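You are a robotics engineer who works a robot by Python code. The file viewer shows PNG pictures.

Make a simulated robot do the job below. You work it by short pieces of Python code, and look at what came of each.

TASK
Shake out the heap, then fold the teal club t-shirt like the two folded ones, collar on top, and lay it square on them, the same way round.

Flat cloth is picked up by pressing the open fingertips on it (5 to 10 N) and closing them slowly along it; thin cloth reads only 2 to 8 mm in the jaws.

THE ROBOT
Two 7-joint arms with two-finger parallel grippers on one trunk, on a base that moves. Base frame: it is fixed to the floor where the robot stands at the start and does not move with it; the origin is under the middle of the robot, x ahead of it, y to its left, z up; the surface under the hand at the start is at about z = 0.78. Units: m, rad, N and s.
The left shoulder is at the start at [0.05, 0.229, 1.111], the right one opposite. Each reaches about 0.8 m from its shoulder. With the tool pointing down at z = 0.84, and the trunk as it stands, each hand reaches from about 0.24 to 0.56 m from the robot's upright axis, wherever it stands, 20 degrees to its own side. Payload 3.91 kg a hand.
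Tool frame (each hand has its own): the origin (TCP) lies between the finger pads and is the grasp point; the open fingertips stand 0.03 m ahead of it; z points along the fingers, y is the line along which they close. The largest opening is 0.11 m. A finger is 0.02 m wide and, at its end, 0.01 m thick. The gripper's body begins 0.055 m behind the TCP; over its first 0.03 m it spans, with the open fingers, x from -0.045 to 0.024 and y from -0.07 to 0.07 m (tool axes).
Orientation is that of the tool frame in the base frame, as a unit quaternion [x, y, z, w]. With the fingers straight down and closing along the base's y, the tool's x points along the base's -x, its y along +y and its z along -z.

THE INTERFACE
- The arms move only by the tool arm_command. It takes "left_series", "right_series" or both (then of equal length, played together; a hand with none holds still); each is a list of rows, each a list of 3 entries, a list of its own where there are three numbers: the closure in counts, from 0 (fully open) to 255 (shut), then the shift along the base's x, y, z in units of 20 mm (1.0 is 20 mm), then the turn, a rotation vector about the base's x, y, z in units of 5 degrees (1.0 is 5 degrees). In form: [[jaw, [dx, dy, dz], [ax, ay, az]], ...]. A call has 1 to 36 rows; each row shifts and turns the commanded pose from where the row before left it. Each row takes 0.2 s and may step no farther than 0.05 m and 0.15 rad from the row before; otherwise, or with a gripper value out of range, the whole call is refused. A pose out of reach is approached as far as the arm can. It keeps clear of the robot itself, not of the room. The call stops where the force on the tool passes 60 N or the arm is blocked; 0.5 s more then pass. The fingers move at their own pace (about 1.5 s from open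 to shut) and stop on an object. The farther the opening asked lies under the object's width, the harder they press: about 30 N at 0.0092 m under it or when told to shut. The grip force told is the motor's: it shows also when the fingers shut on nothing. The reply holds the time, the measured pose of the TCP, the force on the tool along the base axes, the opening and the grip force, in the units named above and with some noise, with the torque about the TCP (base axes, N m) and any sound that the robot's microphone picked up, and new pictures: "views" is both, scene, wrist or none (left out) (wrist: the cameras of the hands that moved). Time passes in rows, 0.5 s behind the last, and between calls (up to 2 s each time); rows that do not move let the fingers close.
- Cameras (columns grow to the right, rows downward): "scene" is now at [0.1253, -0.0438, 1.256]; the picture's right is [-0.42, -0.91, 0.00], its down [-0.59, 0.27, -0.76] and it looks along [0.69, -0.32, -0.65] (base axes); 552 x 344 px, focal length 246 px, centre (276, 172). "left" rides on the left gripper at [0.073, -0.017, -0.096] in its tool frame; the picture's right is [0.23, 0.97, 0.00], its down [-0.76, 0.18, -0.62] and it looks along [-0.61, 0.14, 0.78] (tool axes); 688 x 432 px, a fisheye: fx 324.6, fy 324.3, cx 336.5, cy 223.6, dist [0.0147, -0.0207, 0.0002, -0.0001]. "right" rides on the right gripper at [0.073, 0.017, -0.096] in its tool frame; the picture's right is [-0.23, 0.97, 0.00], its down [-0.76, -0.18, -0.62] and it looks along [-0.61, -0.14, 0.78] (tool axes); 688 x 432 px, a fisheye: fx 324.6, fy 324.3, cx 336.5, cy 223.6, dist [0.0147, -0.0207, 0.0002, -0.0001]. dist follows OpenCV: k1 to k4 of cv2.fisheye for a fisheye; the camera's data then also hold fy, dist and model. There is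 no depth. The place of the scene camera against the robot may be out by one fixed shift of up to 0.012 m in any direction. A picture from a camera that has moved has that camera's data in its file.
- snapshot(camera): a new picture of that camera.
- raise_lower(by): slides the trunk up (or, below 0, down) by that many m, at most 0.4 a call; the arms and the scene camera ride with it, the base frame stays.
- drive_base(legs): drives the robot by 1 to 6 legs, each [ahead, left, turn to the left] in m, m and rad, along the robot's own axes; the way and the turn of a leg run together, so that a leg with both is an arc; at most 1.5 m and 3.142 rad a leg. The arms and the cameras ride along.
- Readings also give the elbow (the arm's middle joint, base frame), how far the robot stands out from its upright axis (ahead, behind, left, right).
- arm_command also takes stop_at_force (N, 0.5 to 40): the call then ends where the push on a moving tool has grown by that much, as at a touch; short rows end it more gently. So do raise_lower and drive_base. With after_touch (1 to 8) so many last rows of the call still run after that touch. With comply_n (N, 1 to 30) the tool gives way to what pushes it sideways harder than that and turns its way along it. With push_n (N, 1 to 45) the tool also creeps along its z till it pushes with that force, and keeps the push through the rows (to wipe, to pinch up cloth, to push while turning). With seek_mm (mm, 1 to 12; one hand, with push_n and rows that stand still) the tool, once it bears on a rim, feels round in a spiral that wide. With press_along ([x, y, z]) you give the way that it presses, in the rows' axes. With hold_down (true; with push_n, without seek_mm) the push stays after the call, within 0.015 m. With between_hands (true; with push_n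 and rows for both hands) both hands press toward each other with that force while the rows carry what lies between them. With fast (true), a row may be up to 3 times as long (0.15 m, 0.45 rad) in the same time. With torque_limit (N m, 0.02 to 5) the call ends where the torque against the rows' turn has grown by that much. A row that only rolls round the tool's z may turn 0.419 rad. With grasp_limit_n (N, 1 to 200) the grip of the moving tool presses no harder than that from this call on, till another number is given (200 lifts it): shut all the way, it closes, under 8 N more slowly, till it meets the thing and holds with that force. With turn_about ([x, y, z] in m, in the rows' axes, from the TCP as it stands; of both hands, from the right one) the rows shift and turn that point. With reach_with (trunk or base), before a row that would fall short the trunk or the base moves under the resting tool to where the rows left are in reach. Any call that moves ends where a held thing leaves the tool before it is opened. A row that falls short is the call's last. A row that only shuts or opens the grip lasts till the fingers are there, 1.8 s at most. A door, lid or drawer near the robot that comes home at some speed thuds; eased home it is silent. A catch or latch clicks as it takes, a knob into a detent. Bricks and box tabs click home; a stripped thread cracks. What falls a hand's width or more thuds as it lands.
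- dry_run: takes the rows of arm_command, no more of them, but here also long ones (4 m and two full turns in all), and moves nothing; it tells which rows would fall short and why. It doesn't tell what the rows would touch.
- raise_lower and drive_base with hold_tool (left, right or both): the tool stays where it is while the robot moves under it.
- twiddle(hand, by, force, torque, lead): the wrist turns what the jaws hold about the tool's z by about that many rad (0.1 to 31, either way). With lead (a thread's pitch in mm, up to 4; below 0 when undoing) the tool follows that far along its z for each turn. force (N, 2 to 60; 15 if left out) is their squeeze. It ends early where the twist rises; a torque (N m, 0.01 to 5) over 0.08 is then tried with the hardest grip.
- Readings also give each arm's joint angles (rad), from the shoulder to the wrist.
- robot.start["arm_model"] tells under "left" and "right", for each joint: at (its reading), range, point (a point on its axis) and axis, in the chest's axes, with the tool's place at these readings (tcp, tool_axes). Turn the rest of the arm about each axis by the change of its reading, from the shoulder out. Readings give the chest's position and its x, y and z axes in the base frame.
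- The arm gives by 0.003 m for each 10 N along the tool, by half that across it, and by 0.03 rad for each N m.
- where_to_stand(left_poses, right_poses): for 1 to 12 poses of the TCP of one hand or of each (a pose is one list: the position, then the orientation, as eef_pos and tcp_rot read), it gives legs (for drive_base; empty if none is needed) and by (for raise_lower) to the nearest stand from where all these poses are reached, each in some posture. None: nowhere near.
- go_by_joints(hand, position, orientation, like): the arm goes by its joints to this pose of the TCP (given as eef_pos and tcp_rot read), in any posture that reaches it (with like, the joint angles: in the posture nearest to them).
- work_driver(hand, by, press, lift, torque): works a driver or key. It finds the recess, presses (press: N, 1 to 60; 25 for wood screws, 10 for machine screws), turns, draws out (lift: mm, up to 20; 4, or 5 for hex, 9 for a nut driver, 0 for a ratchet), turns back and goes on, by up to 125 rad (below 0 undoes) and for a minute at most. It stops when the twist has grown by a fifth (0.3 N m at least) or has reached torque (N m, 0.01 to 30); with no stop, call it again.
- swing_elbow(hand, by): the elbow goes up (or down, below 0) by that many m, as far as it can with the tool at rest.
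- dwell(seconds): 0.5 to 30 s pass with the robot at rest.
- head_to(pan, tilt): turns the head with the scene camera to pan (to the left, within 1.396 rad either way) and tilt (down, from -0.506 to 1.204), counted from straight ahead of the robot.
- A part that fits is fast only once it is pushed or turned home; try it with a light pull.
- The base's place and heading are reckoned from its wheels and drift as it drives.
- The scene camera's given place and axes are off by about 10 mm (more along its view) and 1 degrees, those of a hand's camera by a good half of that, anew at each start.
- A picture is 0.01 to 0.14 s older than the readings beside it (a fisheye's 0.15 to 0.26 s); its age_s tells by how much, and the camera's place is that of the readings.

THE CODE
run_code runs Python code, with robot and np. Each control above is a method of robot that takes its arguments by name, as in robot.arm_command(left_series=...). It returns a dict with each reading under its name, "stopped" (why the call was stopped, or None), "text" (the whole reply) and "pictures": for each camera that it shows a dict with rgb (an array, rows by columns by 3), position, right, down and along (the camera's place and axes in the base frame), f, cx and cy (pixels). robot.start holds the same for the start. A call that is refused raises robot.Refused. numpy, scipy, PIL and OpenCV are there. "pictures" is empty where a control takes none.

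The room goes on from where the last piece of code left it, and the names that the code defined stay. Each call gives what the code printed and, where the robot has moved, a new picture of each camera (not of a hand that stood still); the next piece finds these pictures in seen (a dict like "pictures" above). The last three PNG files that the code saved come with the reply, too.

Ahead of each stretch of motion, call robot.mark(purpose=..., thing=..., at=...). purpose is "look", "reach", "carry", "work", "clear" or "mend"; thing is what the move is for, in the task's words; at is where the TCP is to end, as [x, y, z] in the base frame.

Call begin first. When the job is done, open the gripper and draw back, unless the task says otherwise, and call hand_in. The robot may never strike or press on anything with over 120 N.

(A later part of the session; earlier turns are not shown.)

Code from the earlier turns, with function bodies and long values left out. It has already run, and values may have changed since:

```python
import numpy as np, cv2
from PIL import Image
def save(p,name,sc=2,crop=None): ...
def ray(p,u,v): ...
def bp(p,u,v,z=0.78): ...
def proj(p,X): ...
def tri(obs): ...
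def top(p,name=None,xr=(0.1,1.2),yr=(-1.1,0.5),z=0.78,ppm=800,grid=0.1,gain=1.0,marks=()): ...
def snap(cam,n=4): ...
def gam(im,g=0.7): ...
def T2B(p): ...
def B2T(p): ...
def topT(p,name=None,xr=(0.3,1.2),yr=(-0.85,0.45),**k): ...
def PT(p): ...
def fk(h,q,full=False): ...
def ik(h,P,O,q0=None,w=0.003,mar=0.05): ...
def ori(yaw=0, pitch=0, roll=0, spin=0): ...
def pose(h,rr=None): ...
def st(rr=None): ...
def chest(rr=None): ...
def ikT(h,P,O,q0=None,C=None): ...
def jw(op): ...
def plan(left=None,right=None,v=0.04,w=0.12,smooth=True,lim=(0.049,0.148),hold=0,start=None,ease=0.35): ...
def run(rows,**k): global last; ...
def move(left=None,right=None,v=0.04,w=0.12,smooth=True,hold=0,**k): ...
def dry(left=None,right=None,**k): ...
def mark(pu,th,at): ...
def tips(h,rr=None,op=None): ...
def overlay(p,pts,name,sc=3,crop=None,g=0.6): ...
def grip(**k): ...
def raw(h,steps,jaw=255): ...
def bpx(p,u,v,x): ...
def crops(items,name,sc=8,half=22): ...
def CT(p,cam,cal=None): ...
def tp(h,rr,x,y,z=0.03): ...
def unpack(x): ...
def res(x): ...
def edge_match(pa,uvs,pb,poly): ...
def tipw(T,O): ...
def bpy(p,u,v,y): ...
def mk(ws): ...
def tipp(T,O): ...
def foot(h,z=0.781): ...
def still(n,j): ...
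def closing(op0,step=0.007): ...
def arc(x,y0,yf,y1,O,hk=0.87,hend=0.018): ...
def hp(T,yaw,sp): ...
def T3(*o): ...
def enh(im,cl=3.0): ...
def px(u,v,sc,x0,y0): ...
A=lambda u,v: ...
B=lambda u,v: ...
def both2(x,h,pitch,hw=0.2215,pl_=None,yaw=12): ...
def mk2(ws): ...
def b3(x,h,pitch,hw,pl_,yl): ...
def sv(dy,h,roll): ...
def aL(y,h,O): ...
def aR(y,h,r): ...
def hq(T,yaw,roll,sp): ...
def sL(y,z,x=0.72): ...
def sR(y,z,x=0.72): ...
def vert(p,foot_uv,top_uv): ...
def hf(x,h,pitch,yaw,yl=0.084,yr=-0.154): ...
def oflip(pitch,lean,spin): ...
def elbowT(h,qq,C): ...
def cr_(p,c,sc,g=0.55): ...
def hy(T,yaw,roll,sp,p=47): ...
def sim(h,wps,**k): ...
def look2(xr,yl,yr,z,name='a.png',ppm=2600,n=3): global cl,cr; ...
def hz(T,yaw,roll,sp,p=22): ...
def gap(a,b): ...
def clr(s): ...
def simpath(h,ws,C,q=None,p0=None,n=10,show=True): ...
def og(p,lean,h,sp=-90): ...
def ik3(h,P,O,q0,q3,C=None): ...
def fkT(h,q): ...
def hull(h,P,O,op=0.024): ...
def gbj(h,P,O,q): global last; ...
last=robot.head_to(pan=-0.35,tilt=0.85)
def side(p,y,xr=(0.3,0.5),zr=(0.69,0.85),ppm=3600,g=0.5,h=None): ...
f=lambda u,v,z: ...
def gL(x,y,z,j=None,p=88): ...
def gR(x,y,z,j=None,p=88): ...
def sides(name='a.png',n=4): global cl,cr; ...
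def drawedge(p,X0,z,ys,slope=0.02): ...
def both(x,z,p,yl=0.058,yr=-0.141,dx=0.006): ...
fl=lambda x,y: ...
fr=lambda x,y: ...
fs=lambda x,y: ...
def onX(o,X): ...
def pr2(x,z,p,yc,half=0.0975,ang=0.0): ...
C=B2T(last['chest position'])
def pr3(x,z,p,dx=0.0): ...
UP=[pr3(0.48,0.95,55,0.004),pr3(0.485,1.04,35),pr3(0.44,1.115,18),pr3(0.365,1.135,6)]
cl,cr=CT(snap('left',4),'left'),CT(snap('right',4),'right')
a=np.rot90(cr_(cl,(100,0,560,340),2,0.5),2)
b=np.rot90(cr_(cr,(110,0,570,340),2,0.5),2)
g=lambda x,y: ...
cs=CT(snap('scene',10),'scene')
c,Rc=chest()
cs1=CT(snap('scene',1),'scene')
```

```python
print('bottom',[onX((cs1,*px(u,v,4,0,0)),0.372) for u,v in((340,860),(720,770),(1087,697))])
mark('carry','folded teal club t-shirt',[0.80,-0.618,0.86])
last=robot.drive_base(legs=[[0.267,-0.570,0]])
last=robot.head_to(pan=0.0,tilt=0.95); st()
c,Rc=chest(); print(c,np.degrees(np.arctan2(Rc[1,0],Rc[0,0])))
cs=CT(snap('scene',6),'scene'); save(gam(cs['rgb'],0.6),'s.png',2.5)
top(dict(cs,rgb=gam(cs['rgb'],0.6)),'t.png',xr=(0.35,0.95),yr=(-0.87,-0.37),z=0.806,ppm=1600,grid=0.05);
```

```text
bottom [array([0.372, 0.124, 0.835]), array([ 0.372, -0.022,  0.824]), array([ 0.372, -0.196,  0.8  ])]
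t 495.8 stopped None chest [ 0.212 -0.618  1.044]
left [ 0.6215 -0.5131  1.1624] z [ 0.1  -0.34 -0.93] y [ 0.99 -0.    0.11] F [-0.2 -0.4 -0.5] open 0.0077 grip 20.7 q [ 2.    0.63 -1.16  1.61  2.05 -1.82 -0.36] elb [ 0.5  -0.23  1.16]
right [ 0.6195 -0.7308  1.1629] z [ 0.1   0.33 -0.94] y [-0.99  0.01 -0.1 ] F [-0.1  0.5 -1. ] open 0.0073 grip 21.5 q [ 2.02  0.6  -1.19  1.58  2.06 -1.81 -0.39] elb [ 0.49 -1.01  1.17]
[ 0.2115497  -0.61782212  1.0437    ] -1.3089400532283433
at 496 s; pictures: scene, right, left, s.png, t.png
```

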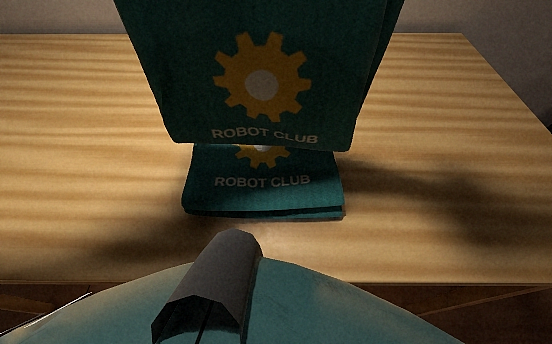

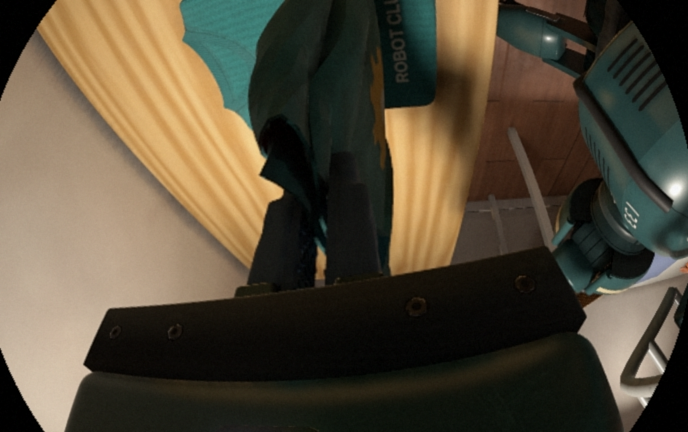

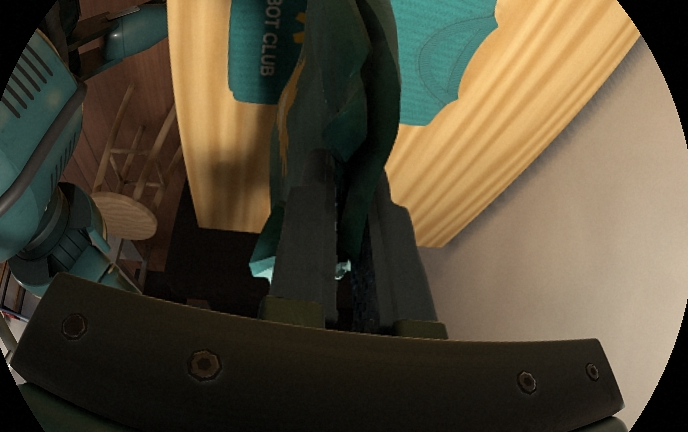

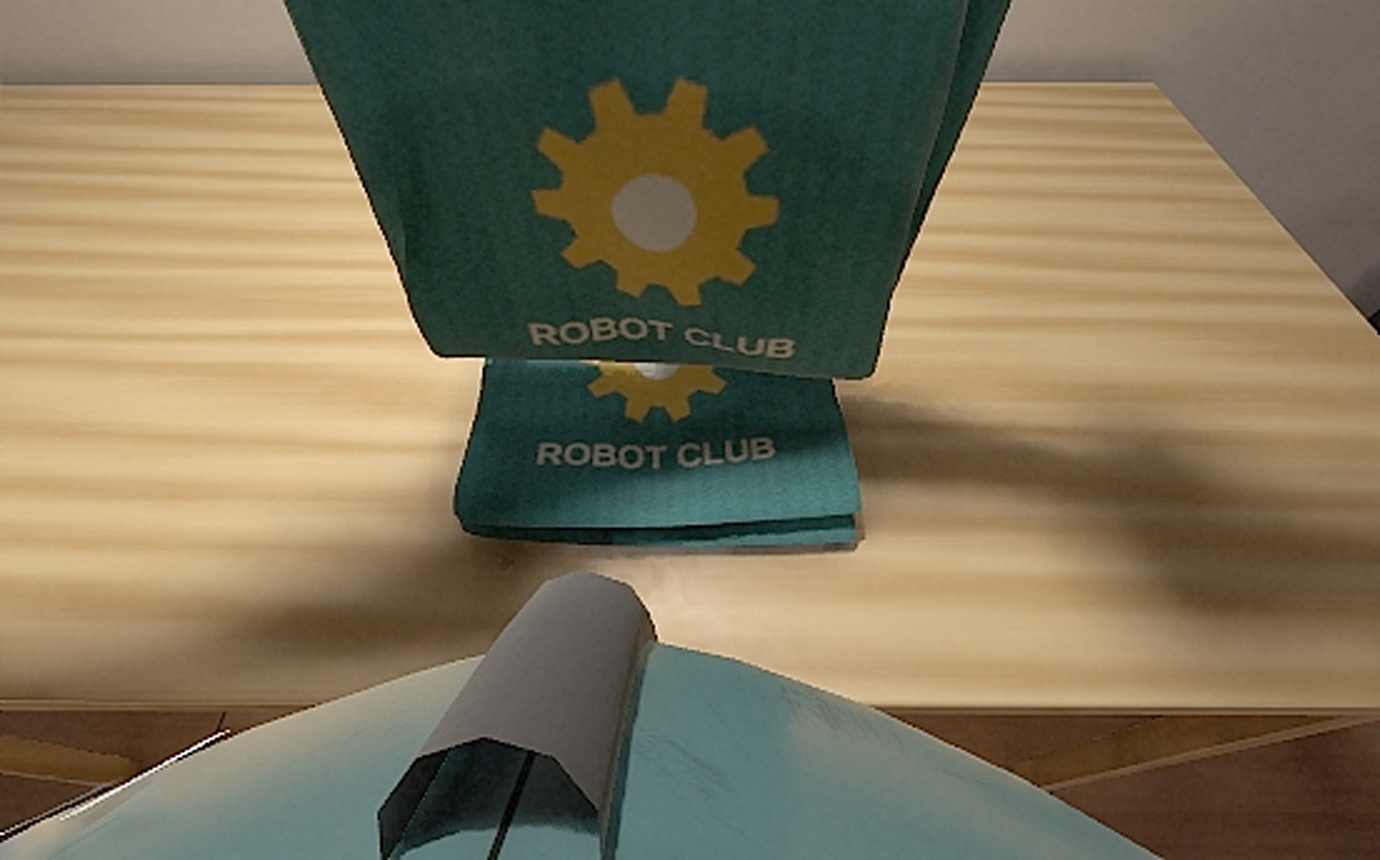

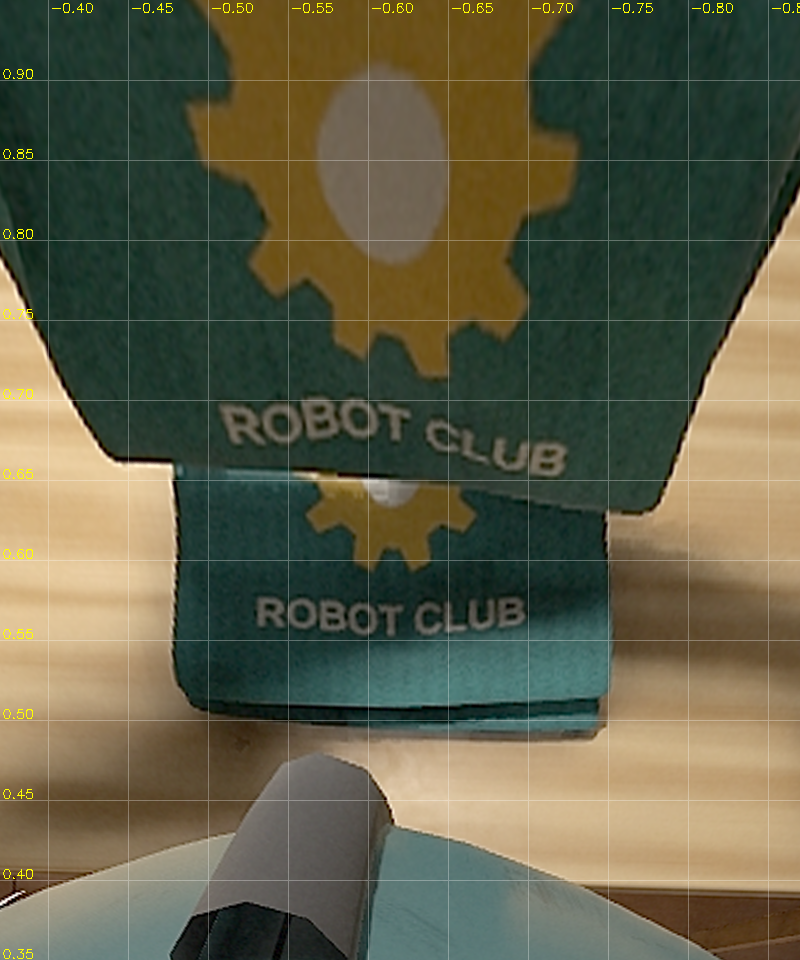

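```python
cl,cr=CT(snap('left',5),'left'),CT(snap('right',5),'right')
Image.fromarray(np.hstack([top(dict(c,rgb=gam(c['rgb'],0.6)),None,xr=(0.38,0.92),yr=(-0.83,-0.40),z=0.806,ppm=1700,grid=0.05) for c in (cl,cr)])).save('t.png')
print(cl['position'],cr['position'],cs['position'])
```

```text
[ 0.59917639 -0.42702059  1.21415632] [ 0.5896258  -0.82816323  1.22678811] [ 0.32771686 -0.63676021  1.16795798]
at 496 s; pictures: t.png
```

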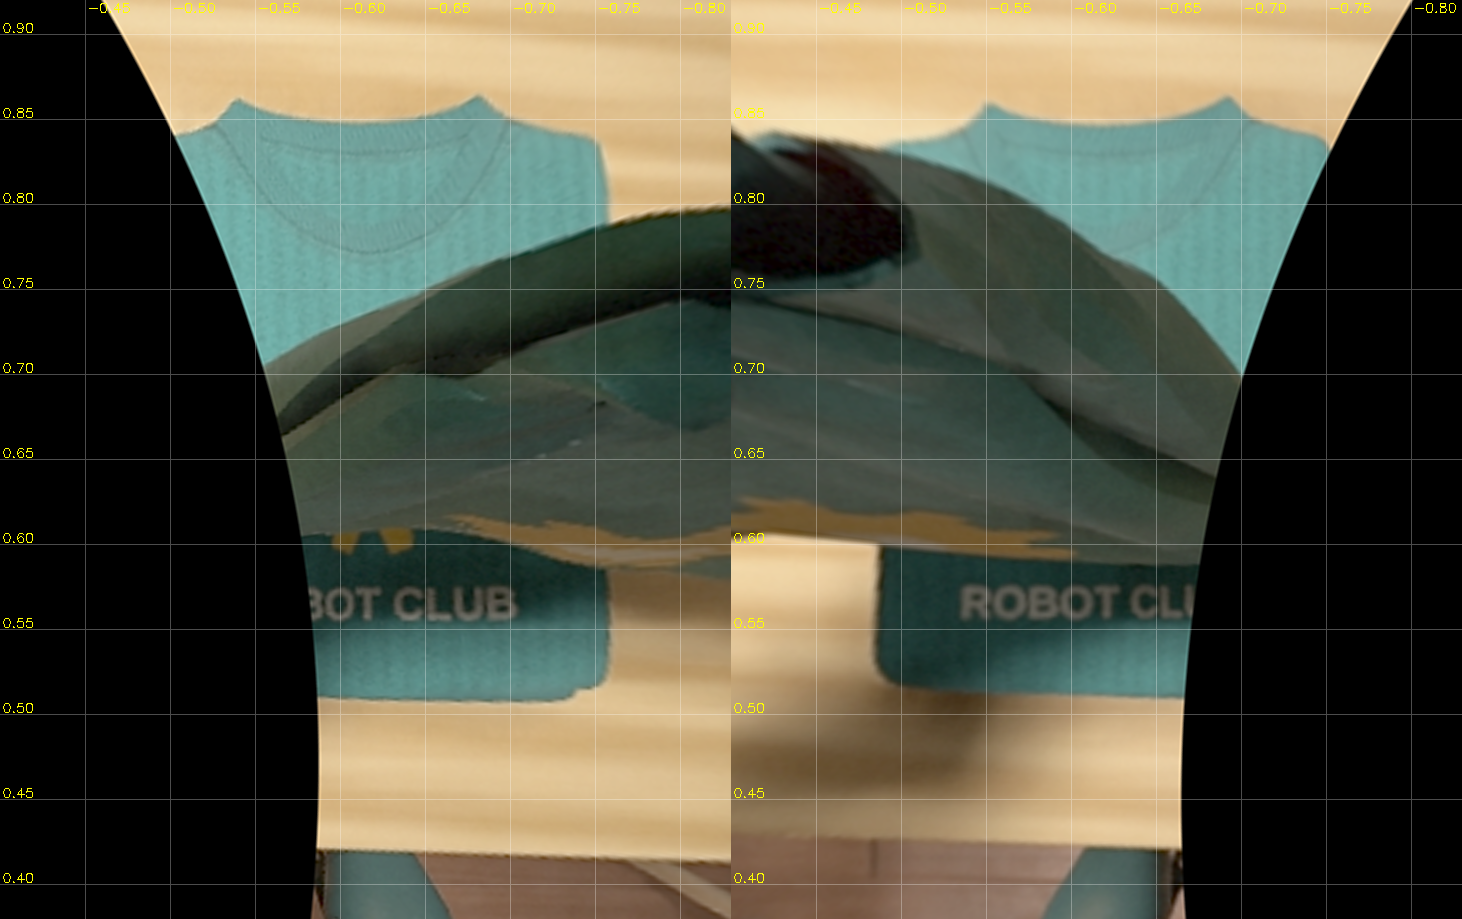

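```python
YC=-0.6185
def pz(x,z,p,ang=1.0): return pr2(x,z,p,YC,half=0.0985,ang=ang)
C=B2T(last['chest position'])
W=[pz(0.56,1.13,5),pz(0.518,1.115,4)]
DN=[pz(0.535,1.092,2),pz(0.588,1.05,-2),pz(0.665,0.975,-8),pz(0.745,0.895,-13),pz(0.80,0.84,-16)]
for i,h in enumerate(('left','right')): simpath(h,[w[i] for w in W+DN],C)
move(left=[w[0] for w in W],right=[w[1] for w in W],v=0.013,hold=2); st()
cs=CT(snap('scene',3),'scene'); save(gam(cs['rgb'],0.55),'s.png',3,crop=(80,40,460,290))
cl,cr=CT(snap('left',3),'left'),CT(snap('right',3),'right')
Image.fromarray(np.hstack([top(dict(c,rgb=gam(c['rgb'],0.6)),None,xr=(0.38,0.92),yr=(-0.83,-0.40),z=0.806,ppm=1300,grid=0.05) for c in (cl,cs,cr)])).save('t.png')
```

```text
left [ 0.56 -0.51  1.16] [ 2.03  0.69 -1.12  1.81  2.17 -1.79 -0.19] [ 0.48 -0.21  1.16] err 0.000 jump 0.02
    left [ 0.51 -0.51  1.14] [ 2.03  0.74 -1.09  1.97  2.24 -1.74 -0.08] [ 0.47 -0.19  1.16] err 0.000 jump 0.02
    left [ 0.53 -0.51  1.12] [ 1.97  0.75 -1.12  1.97  2.2  -1.72 -0.12] [ 0.48 -0.19  1.14] err 0.000 jump 0.01
    left [ 0.59 -0.51  1.08] [ 1.85  0.73 -1.2   1.85  2.1  -1.7  -0.26] [ 0.49 -0.2   1.12] err 0.000 jump 0.01
    left [ 0.67 -0.51  1.  ] [ 1.69  0.64 -1.31  1.59  1.99 -1.67 -0.49] [ 0.52 -0.22  1.08] err 0.000 jump 0.03
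    left [ 0.75 -0.51  0.92] [ 1.57  0.45 -1.39  1.15  1.91 -1.67 -0.78] [ 0.55 -0.27  1.05] err 0.000 jump 0.06
    left [ 0.81 -0.51  0.87] [ 1.52  0.19 -1.44  0.57  1.87 -1.71 -1.1 ] [ 0.57 -0.35  1.03] err 0.000 jump 0.09
    right [ 0.56 -0.73  1.16] [ 2.04  0.69 -1.14  1.8   2.17 -1.78 -0.21] [ 0.48 -1.03  1.16] err 0.000 jump 0.04
    right [ 0.52 -0.73  1.14] [ 2.05  0.75 -1.12  1.96  2.24 -1.73 -0.1 ] [ 0.47 -1.04  1.16] err 0.000 jump 0.02
    right [ 0.54 -0.73  1.12] [ 1.99  0.76 -1.15  1.96  2.2  -1.71 -0.15] [ 0.48 -1.05  1.15] err 0.000 jump 0.01
    right [ 0.59 -0.73  1.08] [ 1.87  0.73 -1.23  1.84  2.11 -1.69 -0.28] [ 0.49 -1.04  1.12] err 0.000 jump 0.01
    right [ 0.67 -0.73  1.  ] [ 1.71  0.64 -1.33  1.58  2.   -1.66 -0.51] [ 0.52 -1.02  1.08] err 0.000 jump 0.03
    right [ 0.75 -0.73  0.92] [ 1.59  0.45 -1.41  1.13  1.93 -1.66 -0.8 ] [ 0.55 -0.96  1.05] err 0.000 jump 0.06
    right [ 0.81 -0.73  0.87] [ 1.53  0.16 -1.46  0.52  1.89 -1.71 -1.13] [ 0.57 -0.88  1.03] err 0.000 jump 0.10
t 498.9 stopped None chest [ 0.212 -0.618  1.044]
left [ 0.5136 -0.5099  1.1425] z [ 0.07 -0.34 -0.94] y [ 1.   -0.    0.07] F [-0.3 -0.1 -0.5] open 0.0077 grip 21.1 q [ 2.04  0.76 -1.08  1.99  2.24 -1.75 -0.06] elb [ 0.48 -0.19  1.16]
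right [ 0.5167 -0.7267  1.1426] z [ 0.07  0.34 -0.94] y [-1.    0.   -0.07] F [-0.   0.1 -0.7] open 0.0073 grip 21.6 q [ 2.04  0.72 -1.11  1.95  2.23 -1.73 -0.11] elb [ 0.47 -1.04  1.16]
at 500 s; pictures: scene, right, left, s.png, t.png
```

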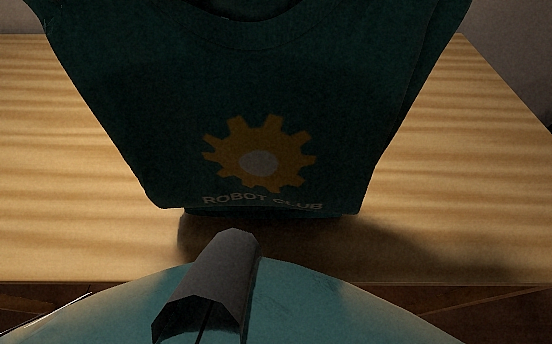

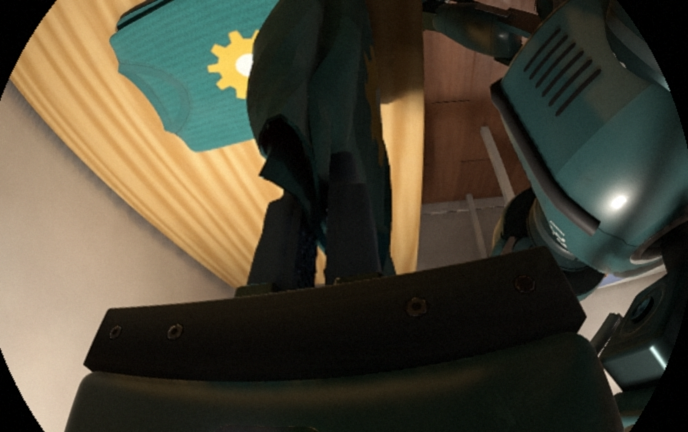

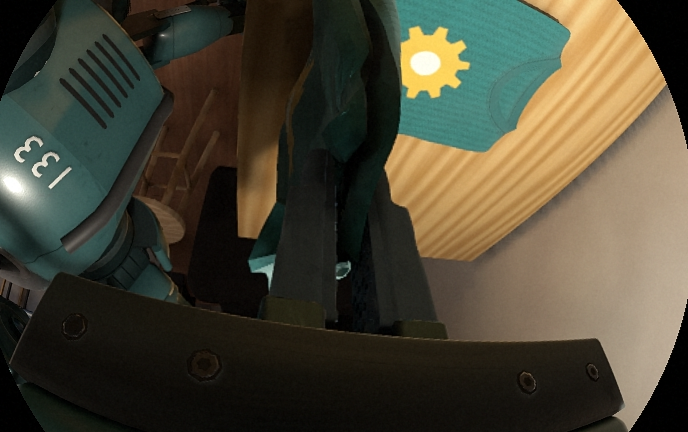

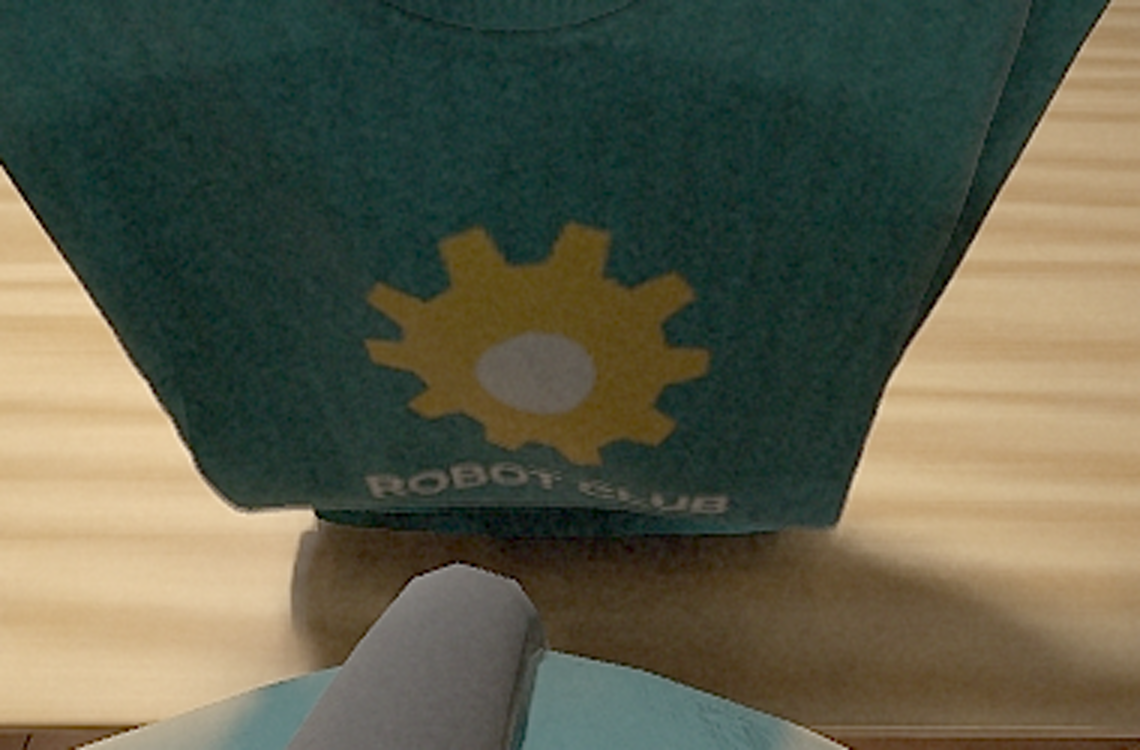

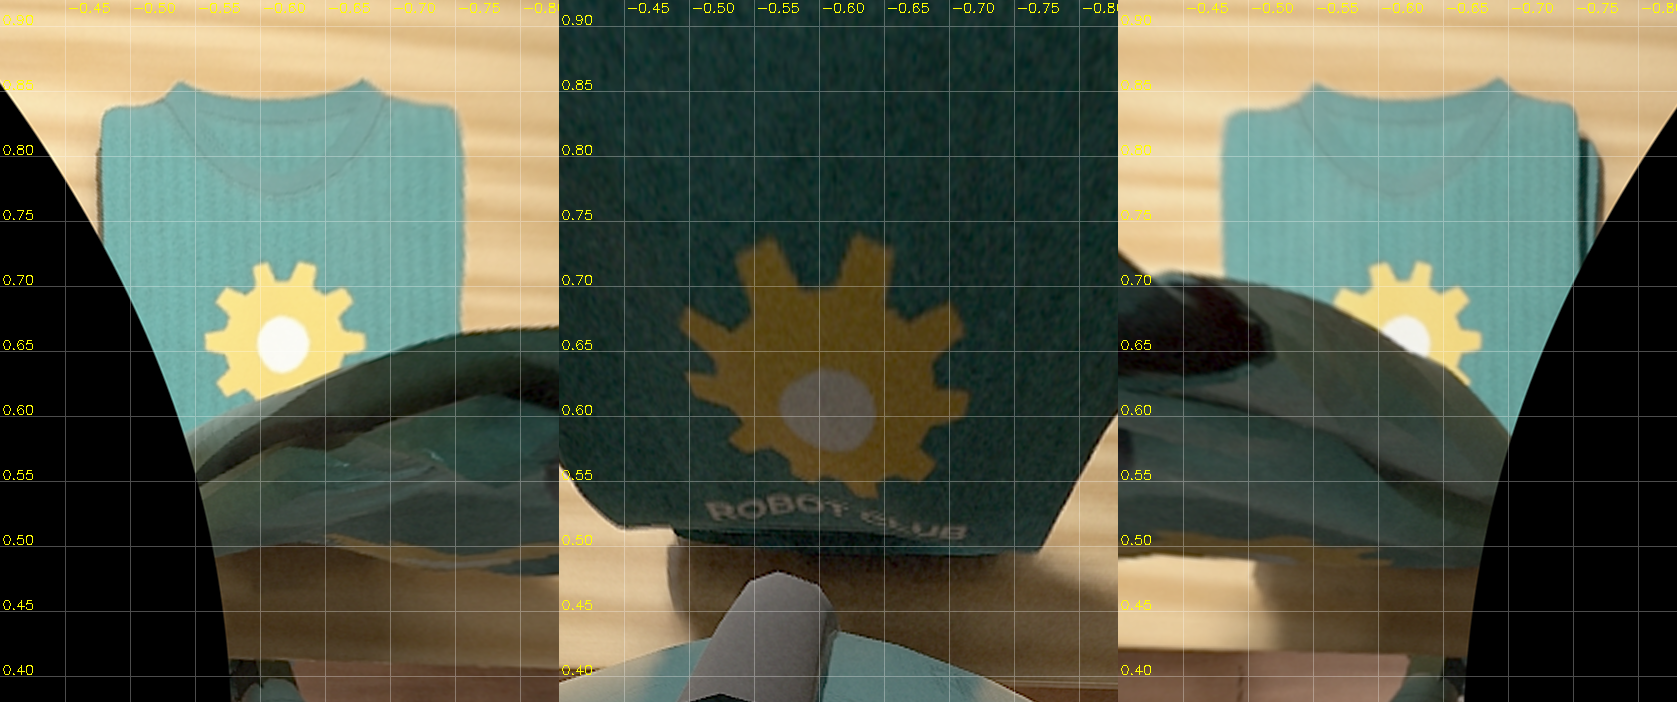

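```python
YC=-0.621
DN=[pz(0.535,1.09,2),pz(0.565,1.062,0),pz(0.605,1.025,-3)]
move(left=[w[0] for w in DN],right=[w[1] for w in DN],v=0.014,hold=1); st()
def chk(z=0.815):
    global cs,cl,cr
    cs=CT(snap('scene',6),'scene'); save(gam(cs['rgb'],0.55),'s.png',4,crop=(110,20,420,260))
    cl,cr=CT(snap('left',3),'left'),CT(snap('right',3),'right')
    Image.fromarray(np.hstack([top(dict(c,rgb=gam(c['rgb'],0.55)),None,xr=(0.42,0.92),yr=(-0.83,-0.40),z=z,ppm=1400,grid=0.05) for c in (cl,cs,cr)])).save('t.png')
chk()
```

```text
t 502.0 stopped None chest [ 0.211 -0.618  1.043]
left [ 0.6045 -0.5122  1.0534] z [-0.05 -0.34 -0.94] y [ 1.   -0.   -0.05] F [-0.3  0.  -0.6] open 0.0077 grip 20.8 q [ 1.8   0.75 -1.23  1.85  2.05 -1.67 -0.29] elb [ 0.5 -0.2  1.1]
right [ 0.6077 -0.7299  1.0532] z [-0.04  0.34 -0.94] y [-1.   -0.    0.05] F [-0.3  0.2 -0.5] open 0.0073 grip 22.0 q [ 1.8   0.7  -1.25  1.8   2.05 -1.67 -0.35] elb [ 0.49 -1.04  1.11]
at 503 s; pictures: scene, right, left, s.png, t.png
```

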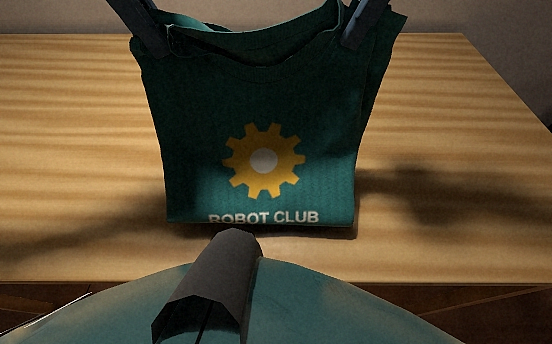

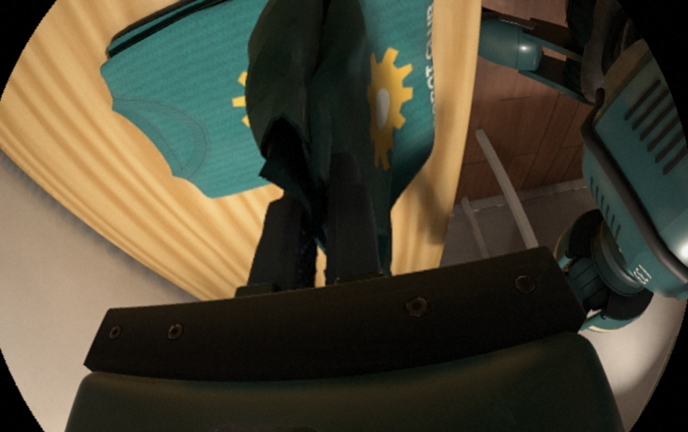

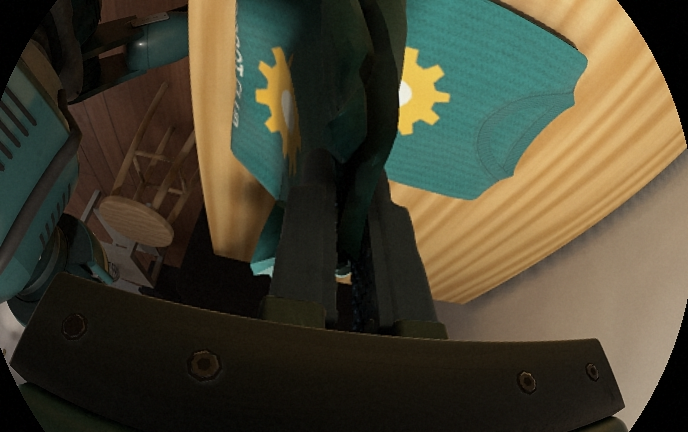

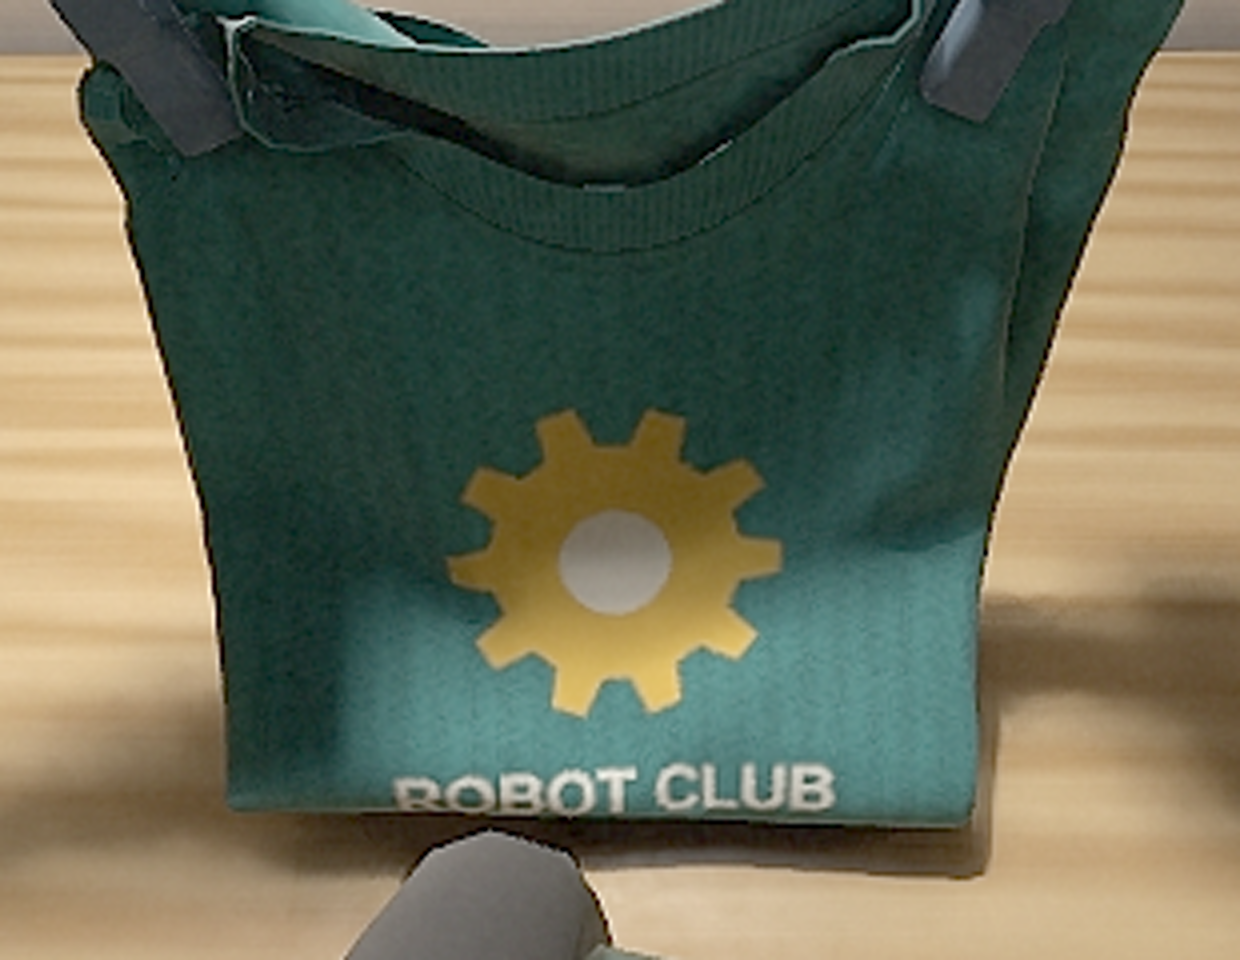

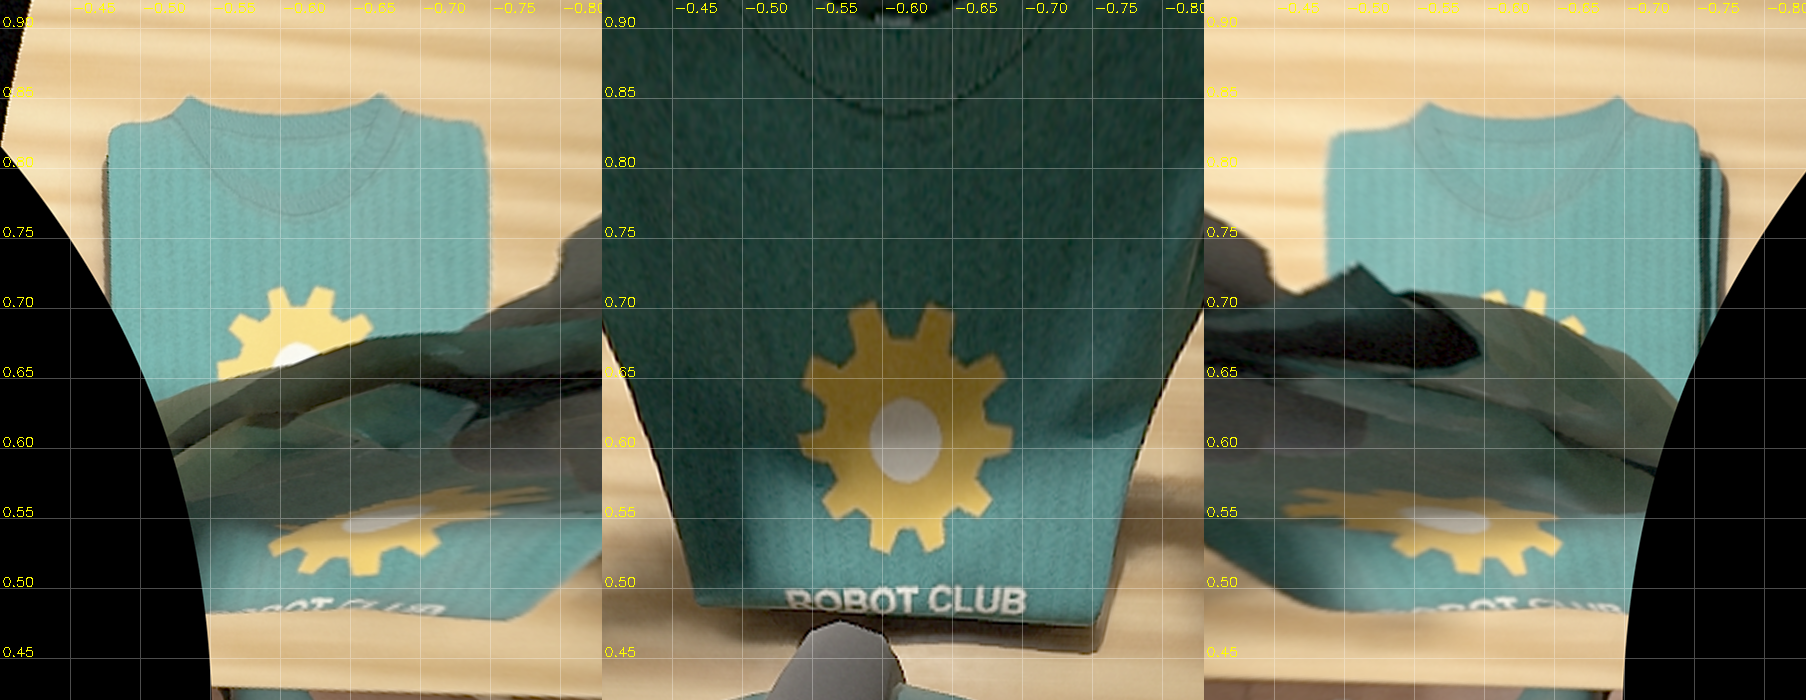

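```python
DN=[pz(0.655,1.015,-6),pz(0.70,0.985,-9)]
move(left=[w[0] for w in DN],right=[w[1] for w in DN],v=0.014,hold=1); st()
chk(0.82)
```

```text
t 504.7 stopped None chest [ 0.212 -0.618  1.044]
left [ 0.7023 -0.5123  1.0129] z [-0.15 -0.34 -0.93] y [ 0.99  0.   -0.16] F [-0.2  0.  -0.4] open 0.0077 grip 20.5 q [ 1.7   0.58 -1.29  1.42  1.96 -1.74 -0.56] elb [ 0.54 -0.24  1.08]
right [ 0.7068 -0.7294  1.0128] z [-0.15  0.34 -0.93] y [-0.99 -0.    0.16] F [-0.5  0.5 -0.7] open 0.0073 grip 21.8 q [ 1.72  0.52 -1.34  1.34  1.98 -1.73 -0.63] elb [ 0.53 -0.99  1.09]
at 507 s; pictures: scene, right, left, s.png, t.png
```

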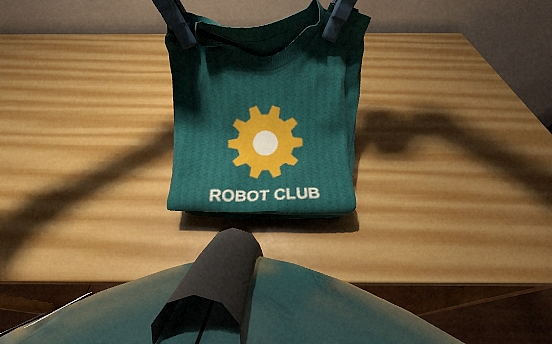

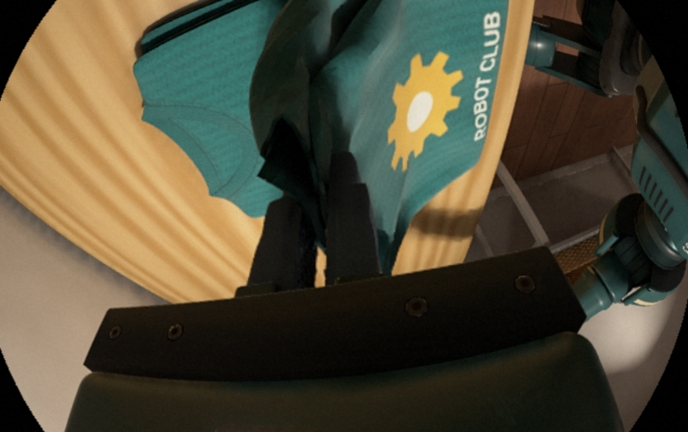

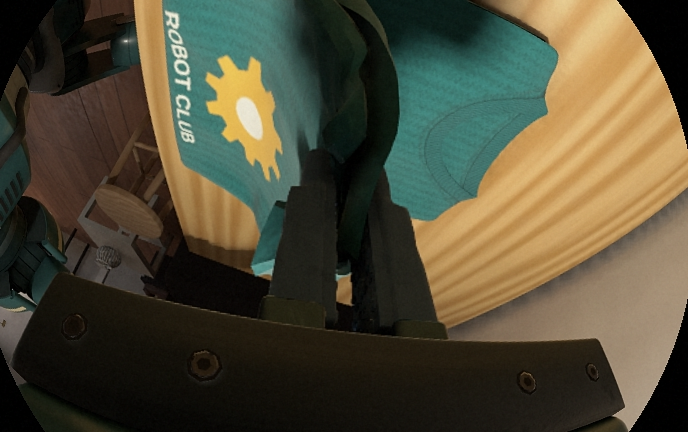

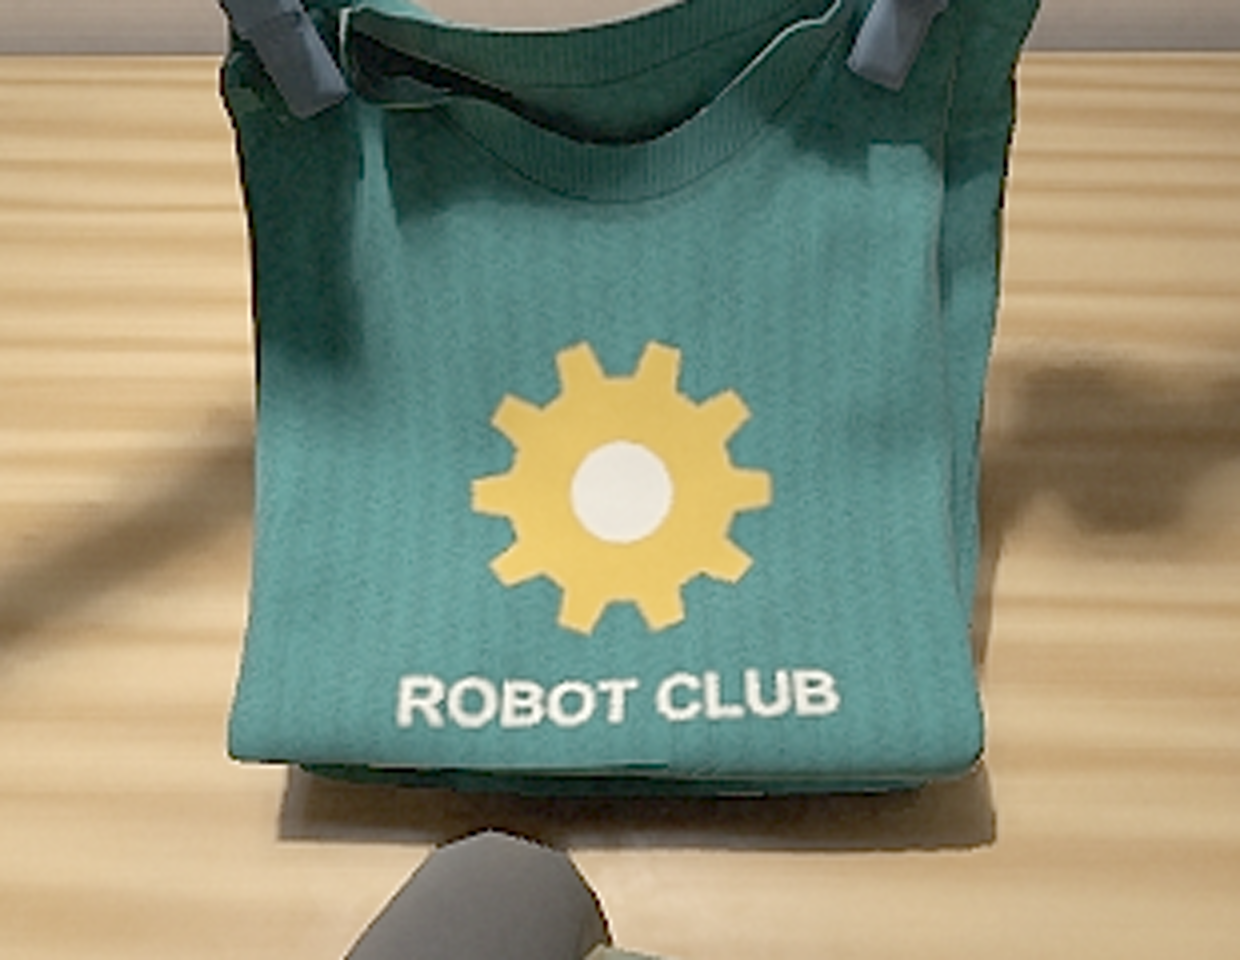

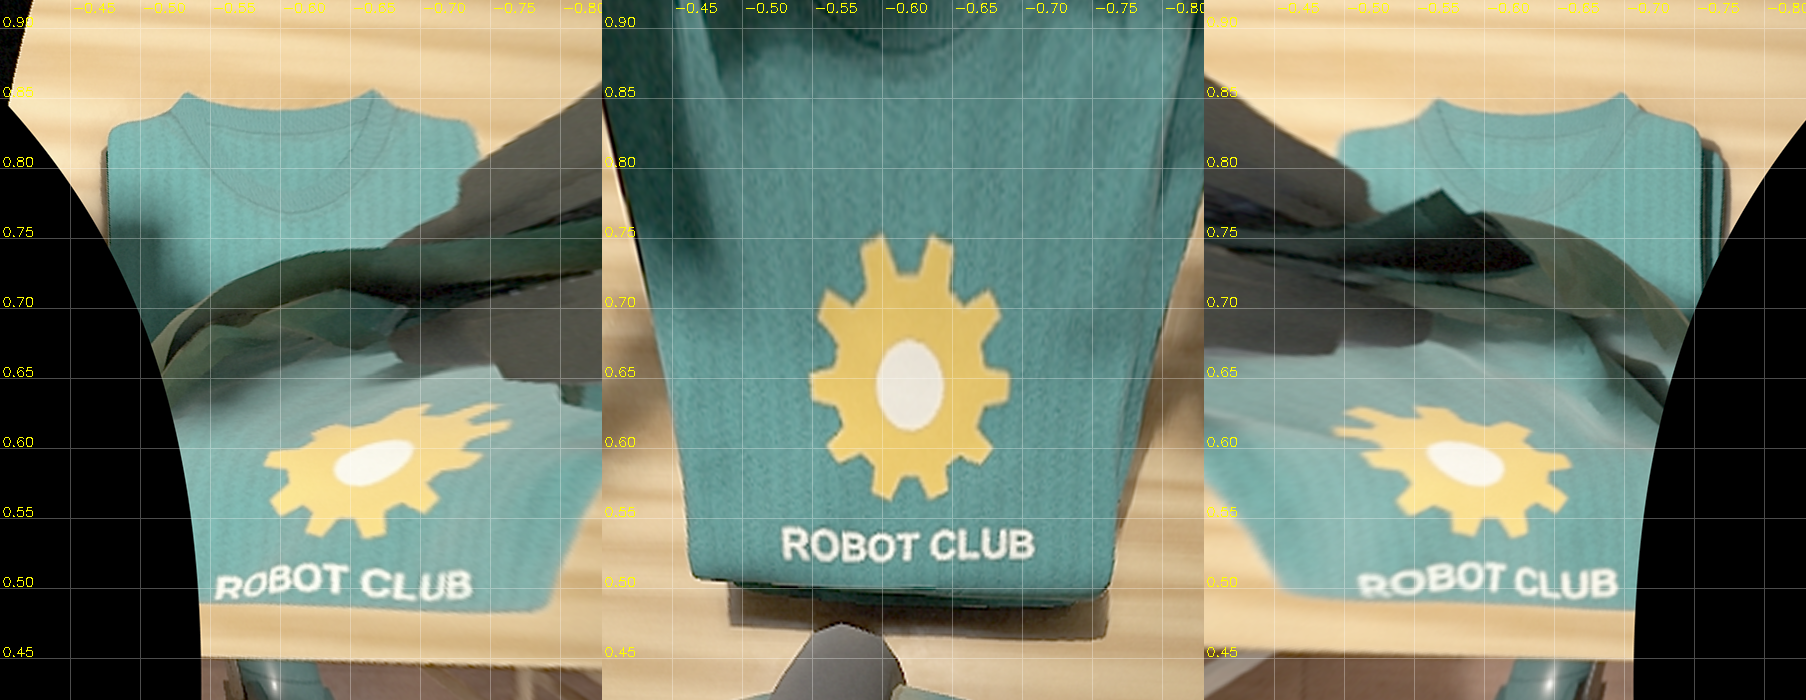

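```python
DN=[pz(0.742,0.958,-12),pz(0.780,0.905,-15),pz(0.798,0.858,-17)]
dry([w[0] for w in DN],[w[1] for w in DN],v=0.014)
move(left=[w[0] for w in DN],right=[w[1] for w in DN],v=0.014,hold=1); st()
chk(0.83)
```

```text
13 rows
every row is in reach
t 509.6 stopped None chest [ 0.212 -0.618  1.043]
left [ 0.8046 -0.5122  0.8853] z [-0.28 -0.34 -0.9 ] y [ 0.96 -0.   -0.3 ] F [-0.5 -0.1  0. ] open 0.0077 grip 20.7 q [ 1.54  0.22 -1.38  0.62  1.85 -1.76 -1.05] elb [ 0.57 -0.35  1.04]
right [ 0.8072 -0.7309  0.8854] z [-0.27  0.34 -0.9 ] y [-0.96  0.    0.29] F [-0.3  0.4  0.1] open 0.0073 grip 22.1 q [ 1.56  0.1  -1.4   0.42  1.84 -1.78 -1.16] elb [ 0.57 -0.87  1.04]
at 510 s; pictures: scene, right, left, s.png, t.png
```

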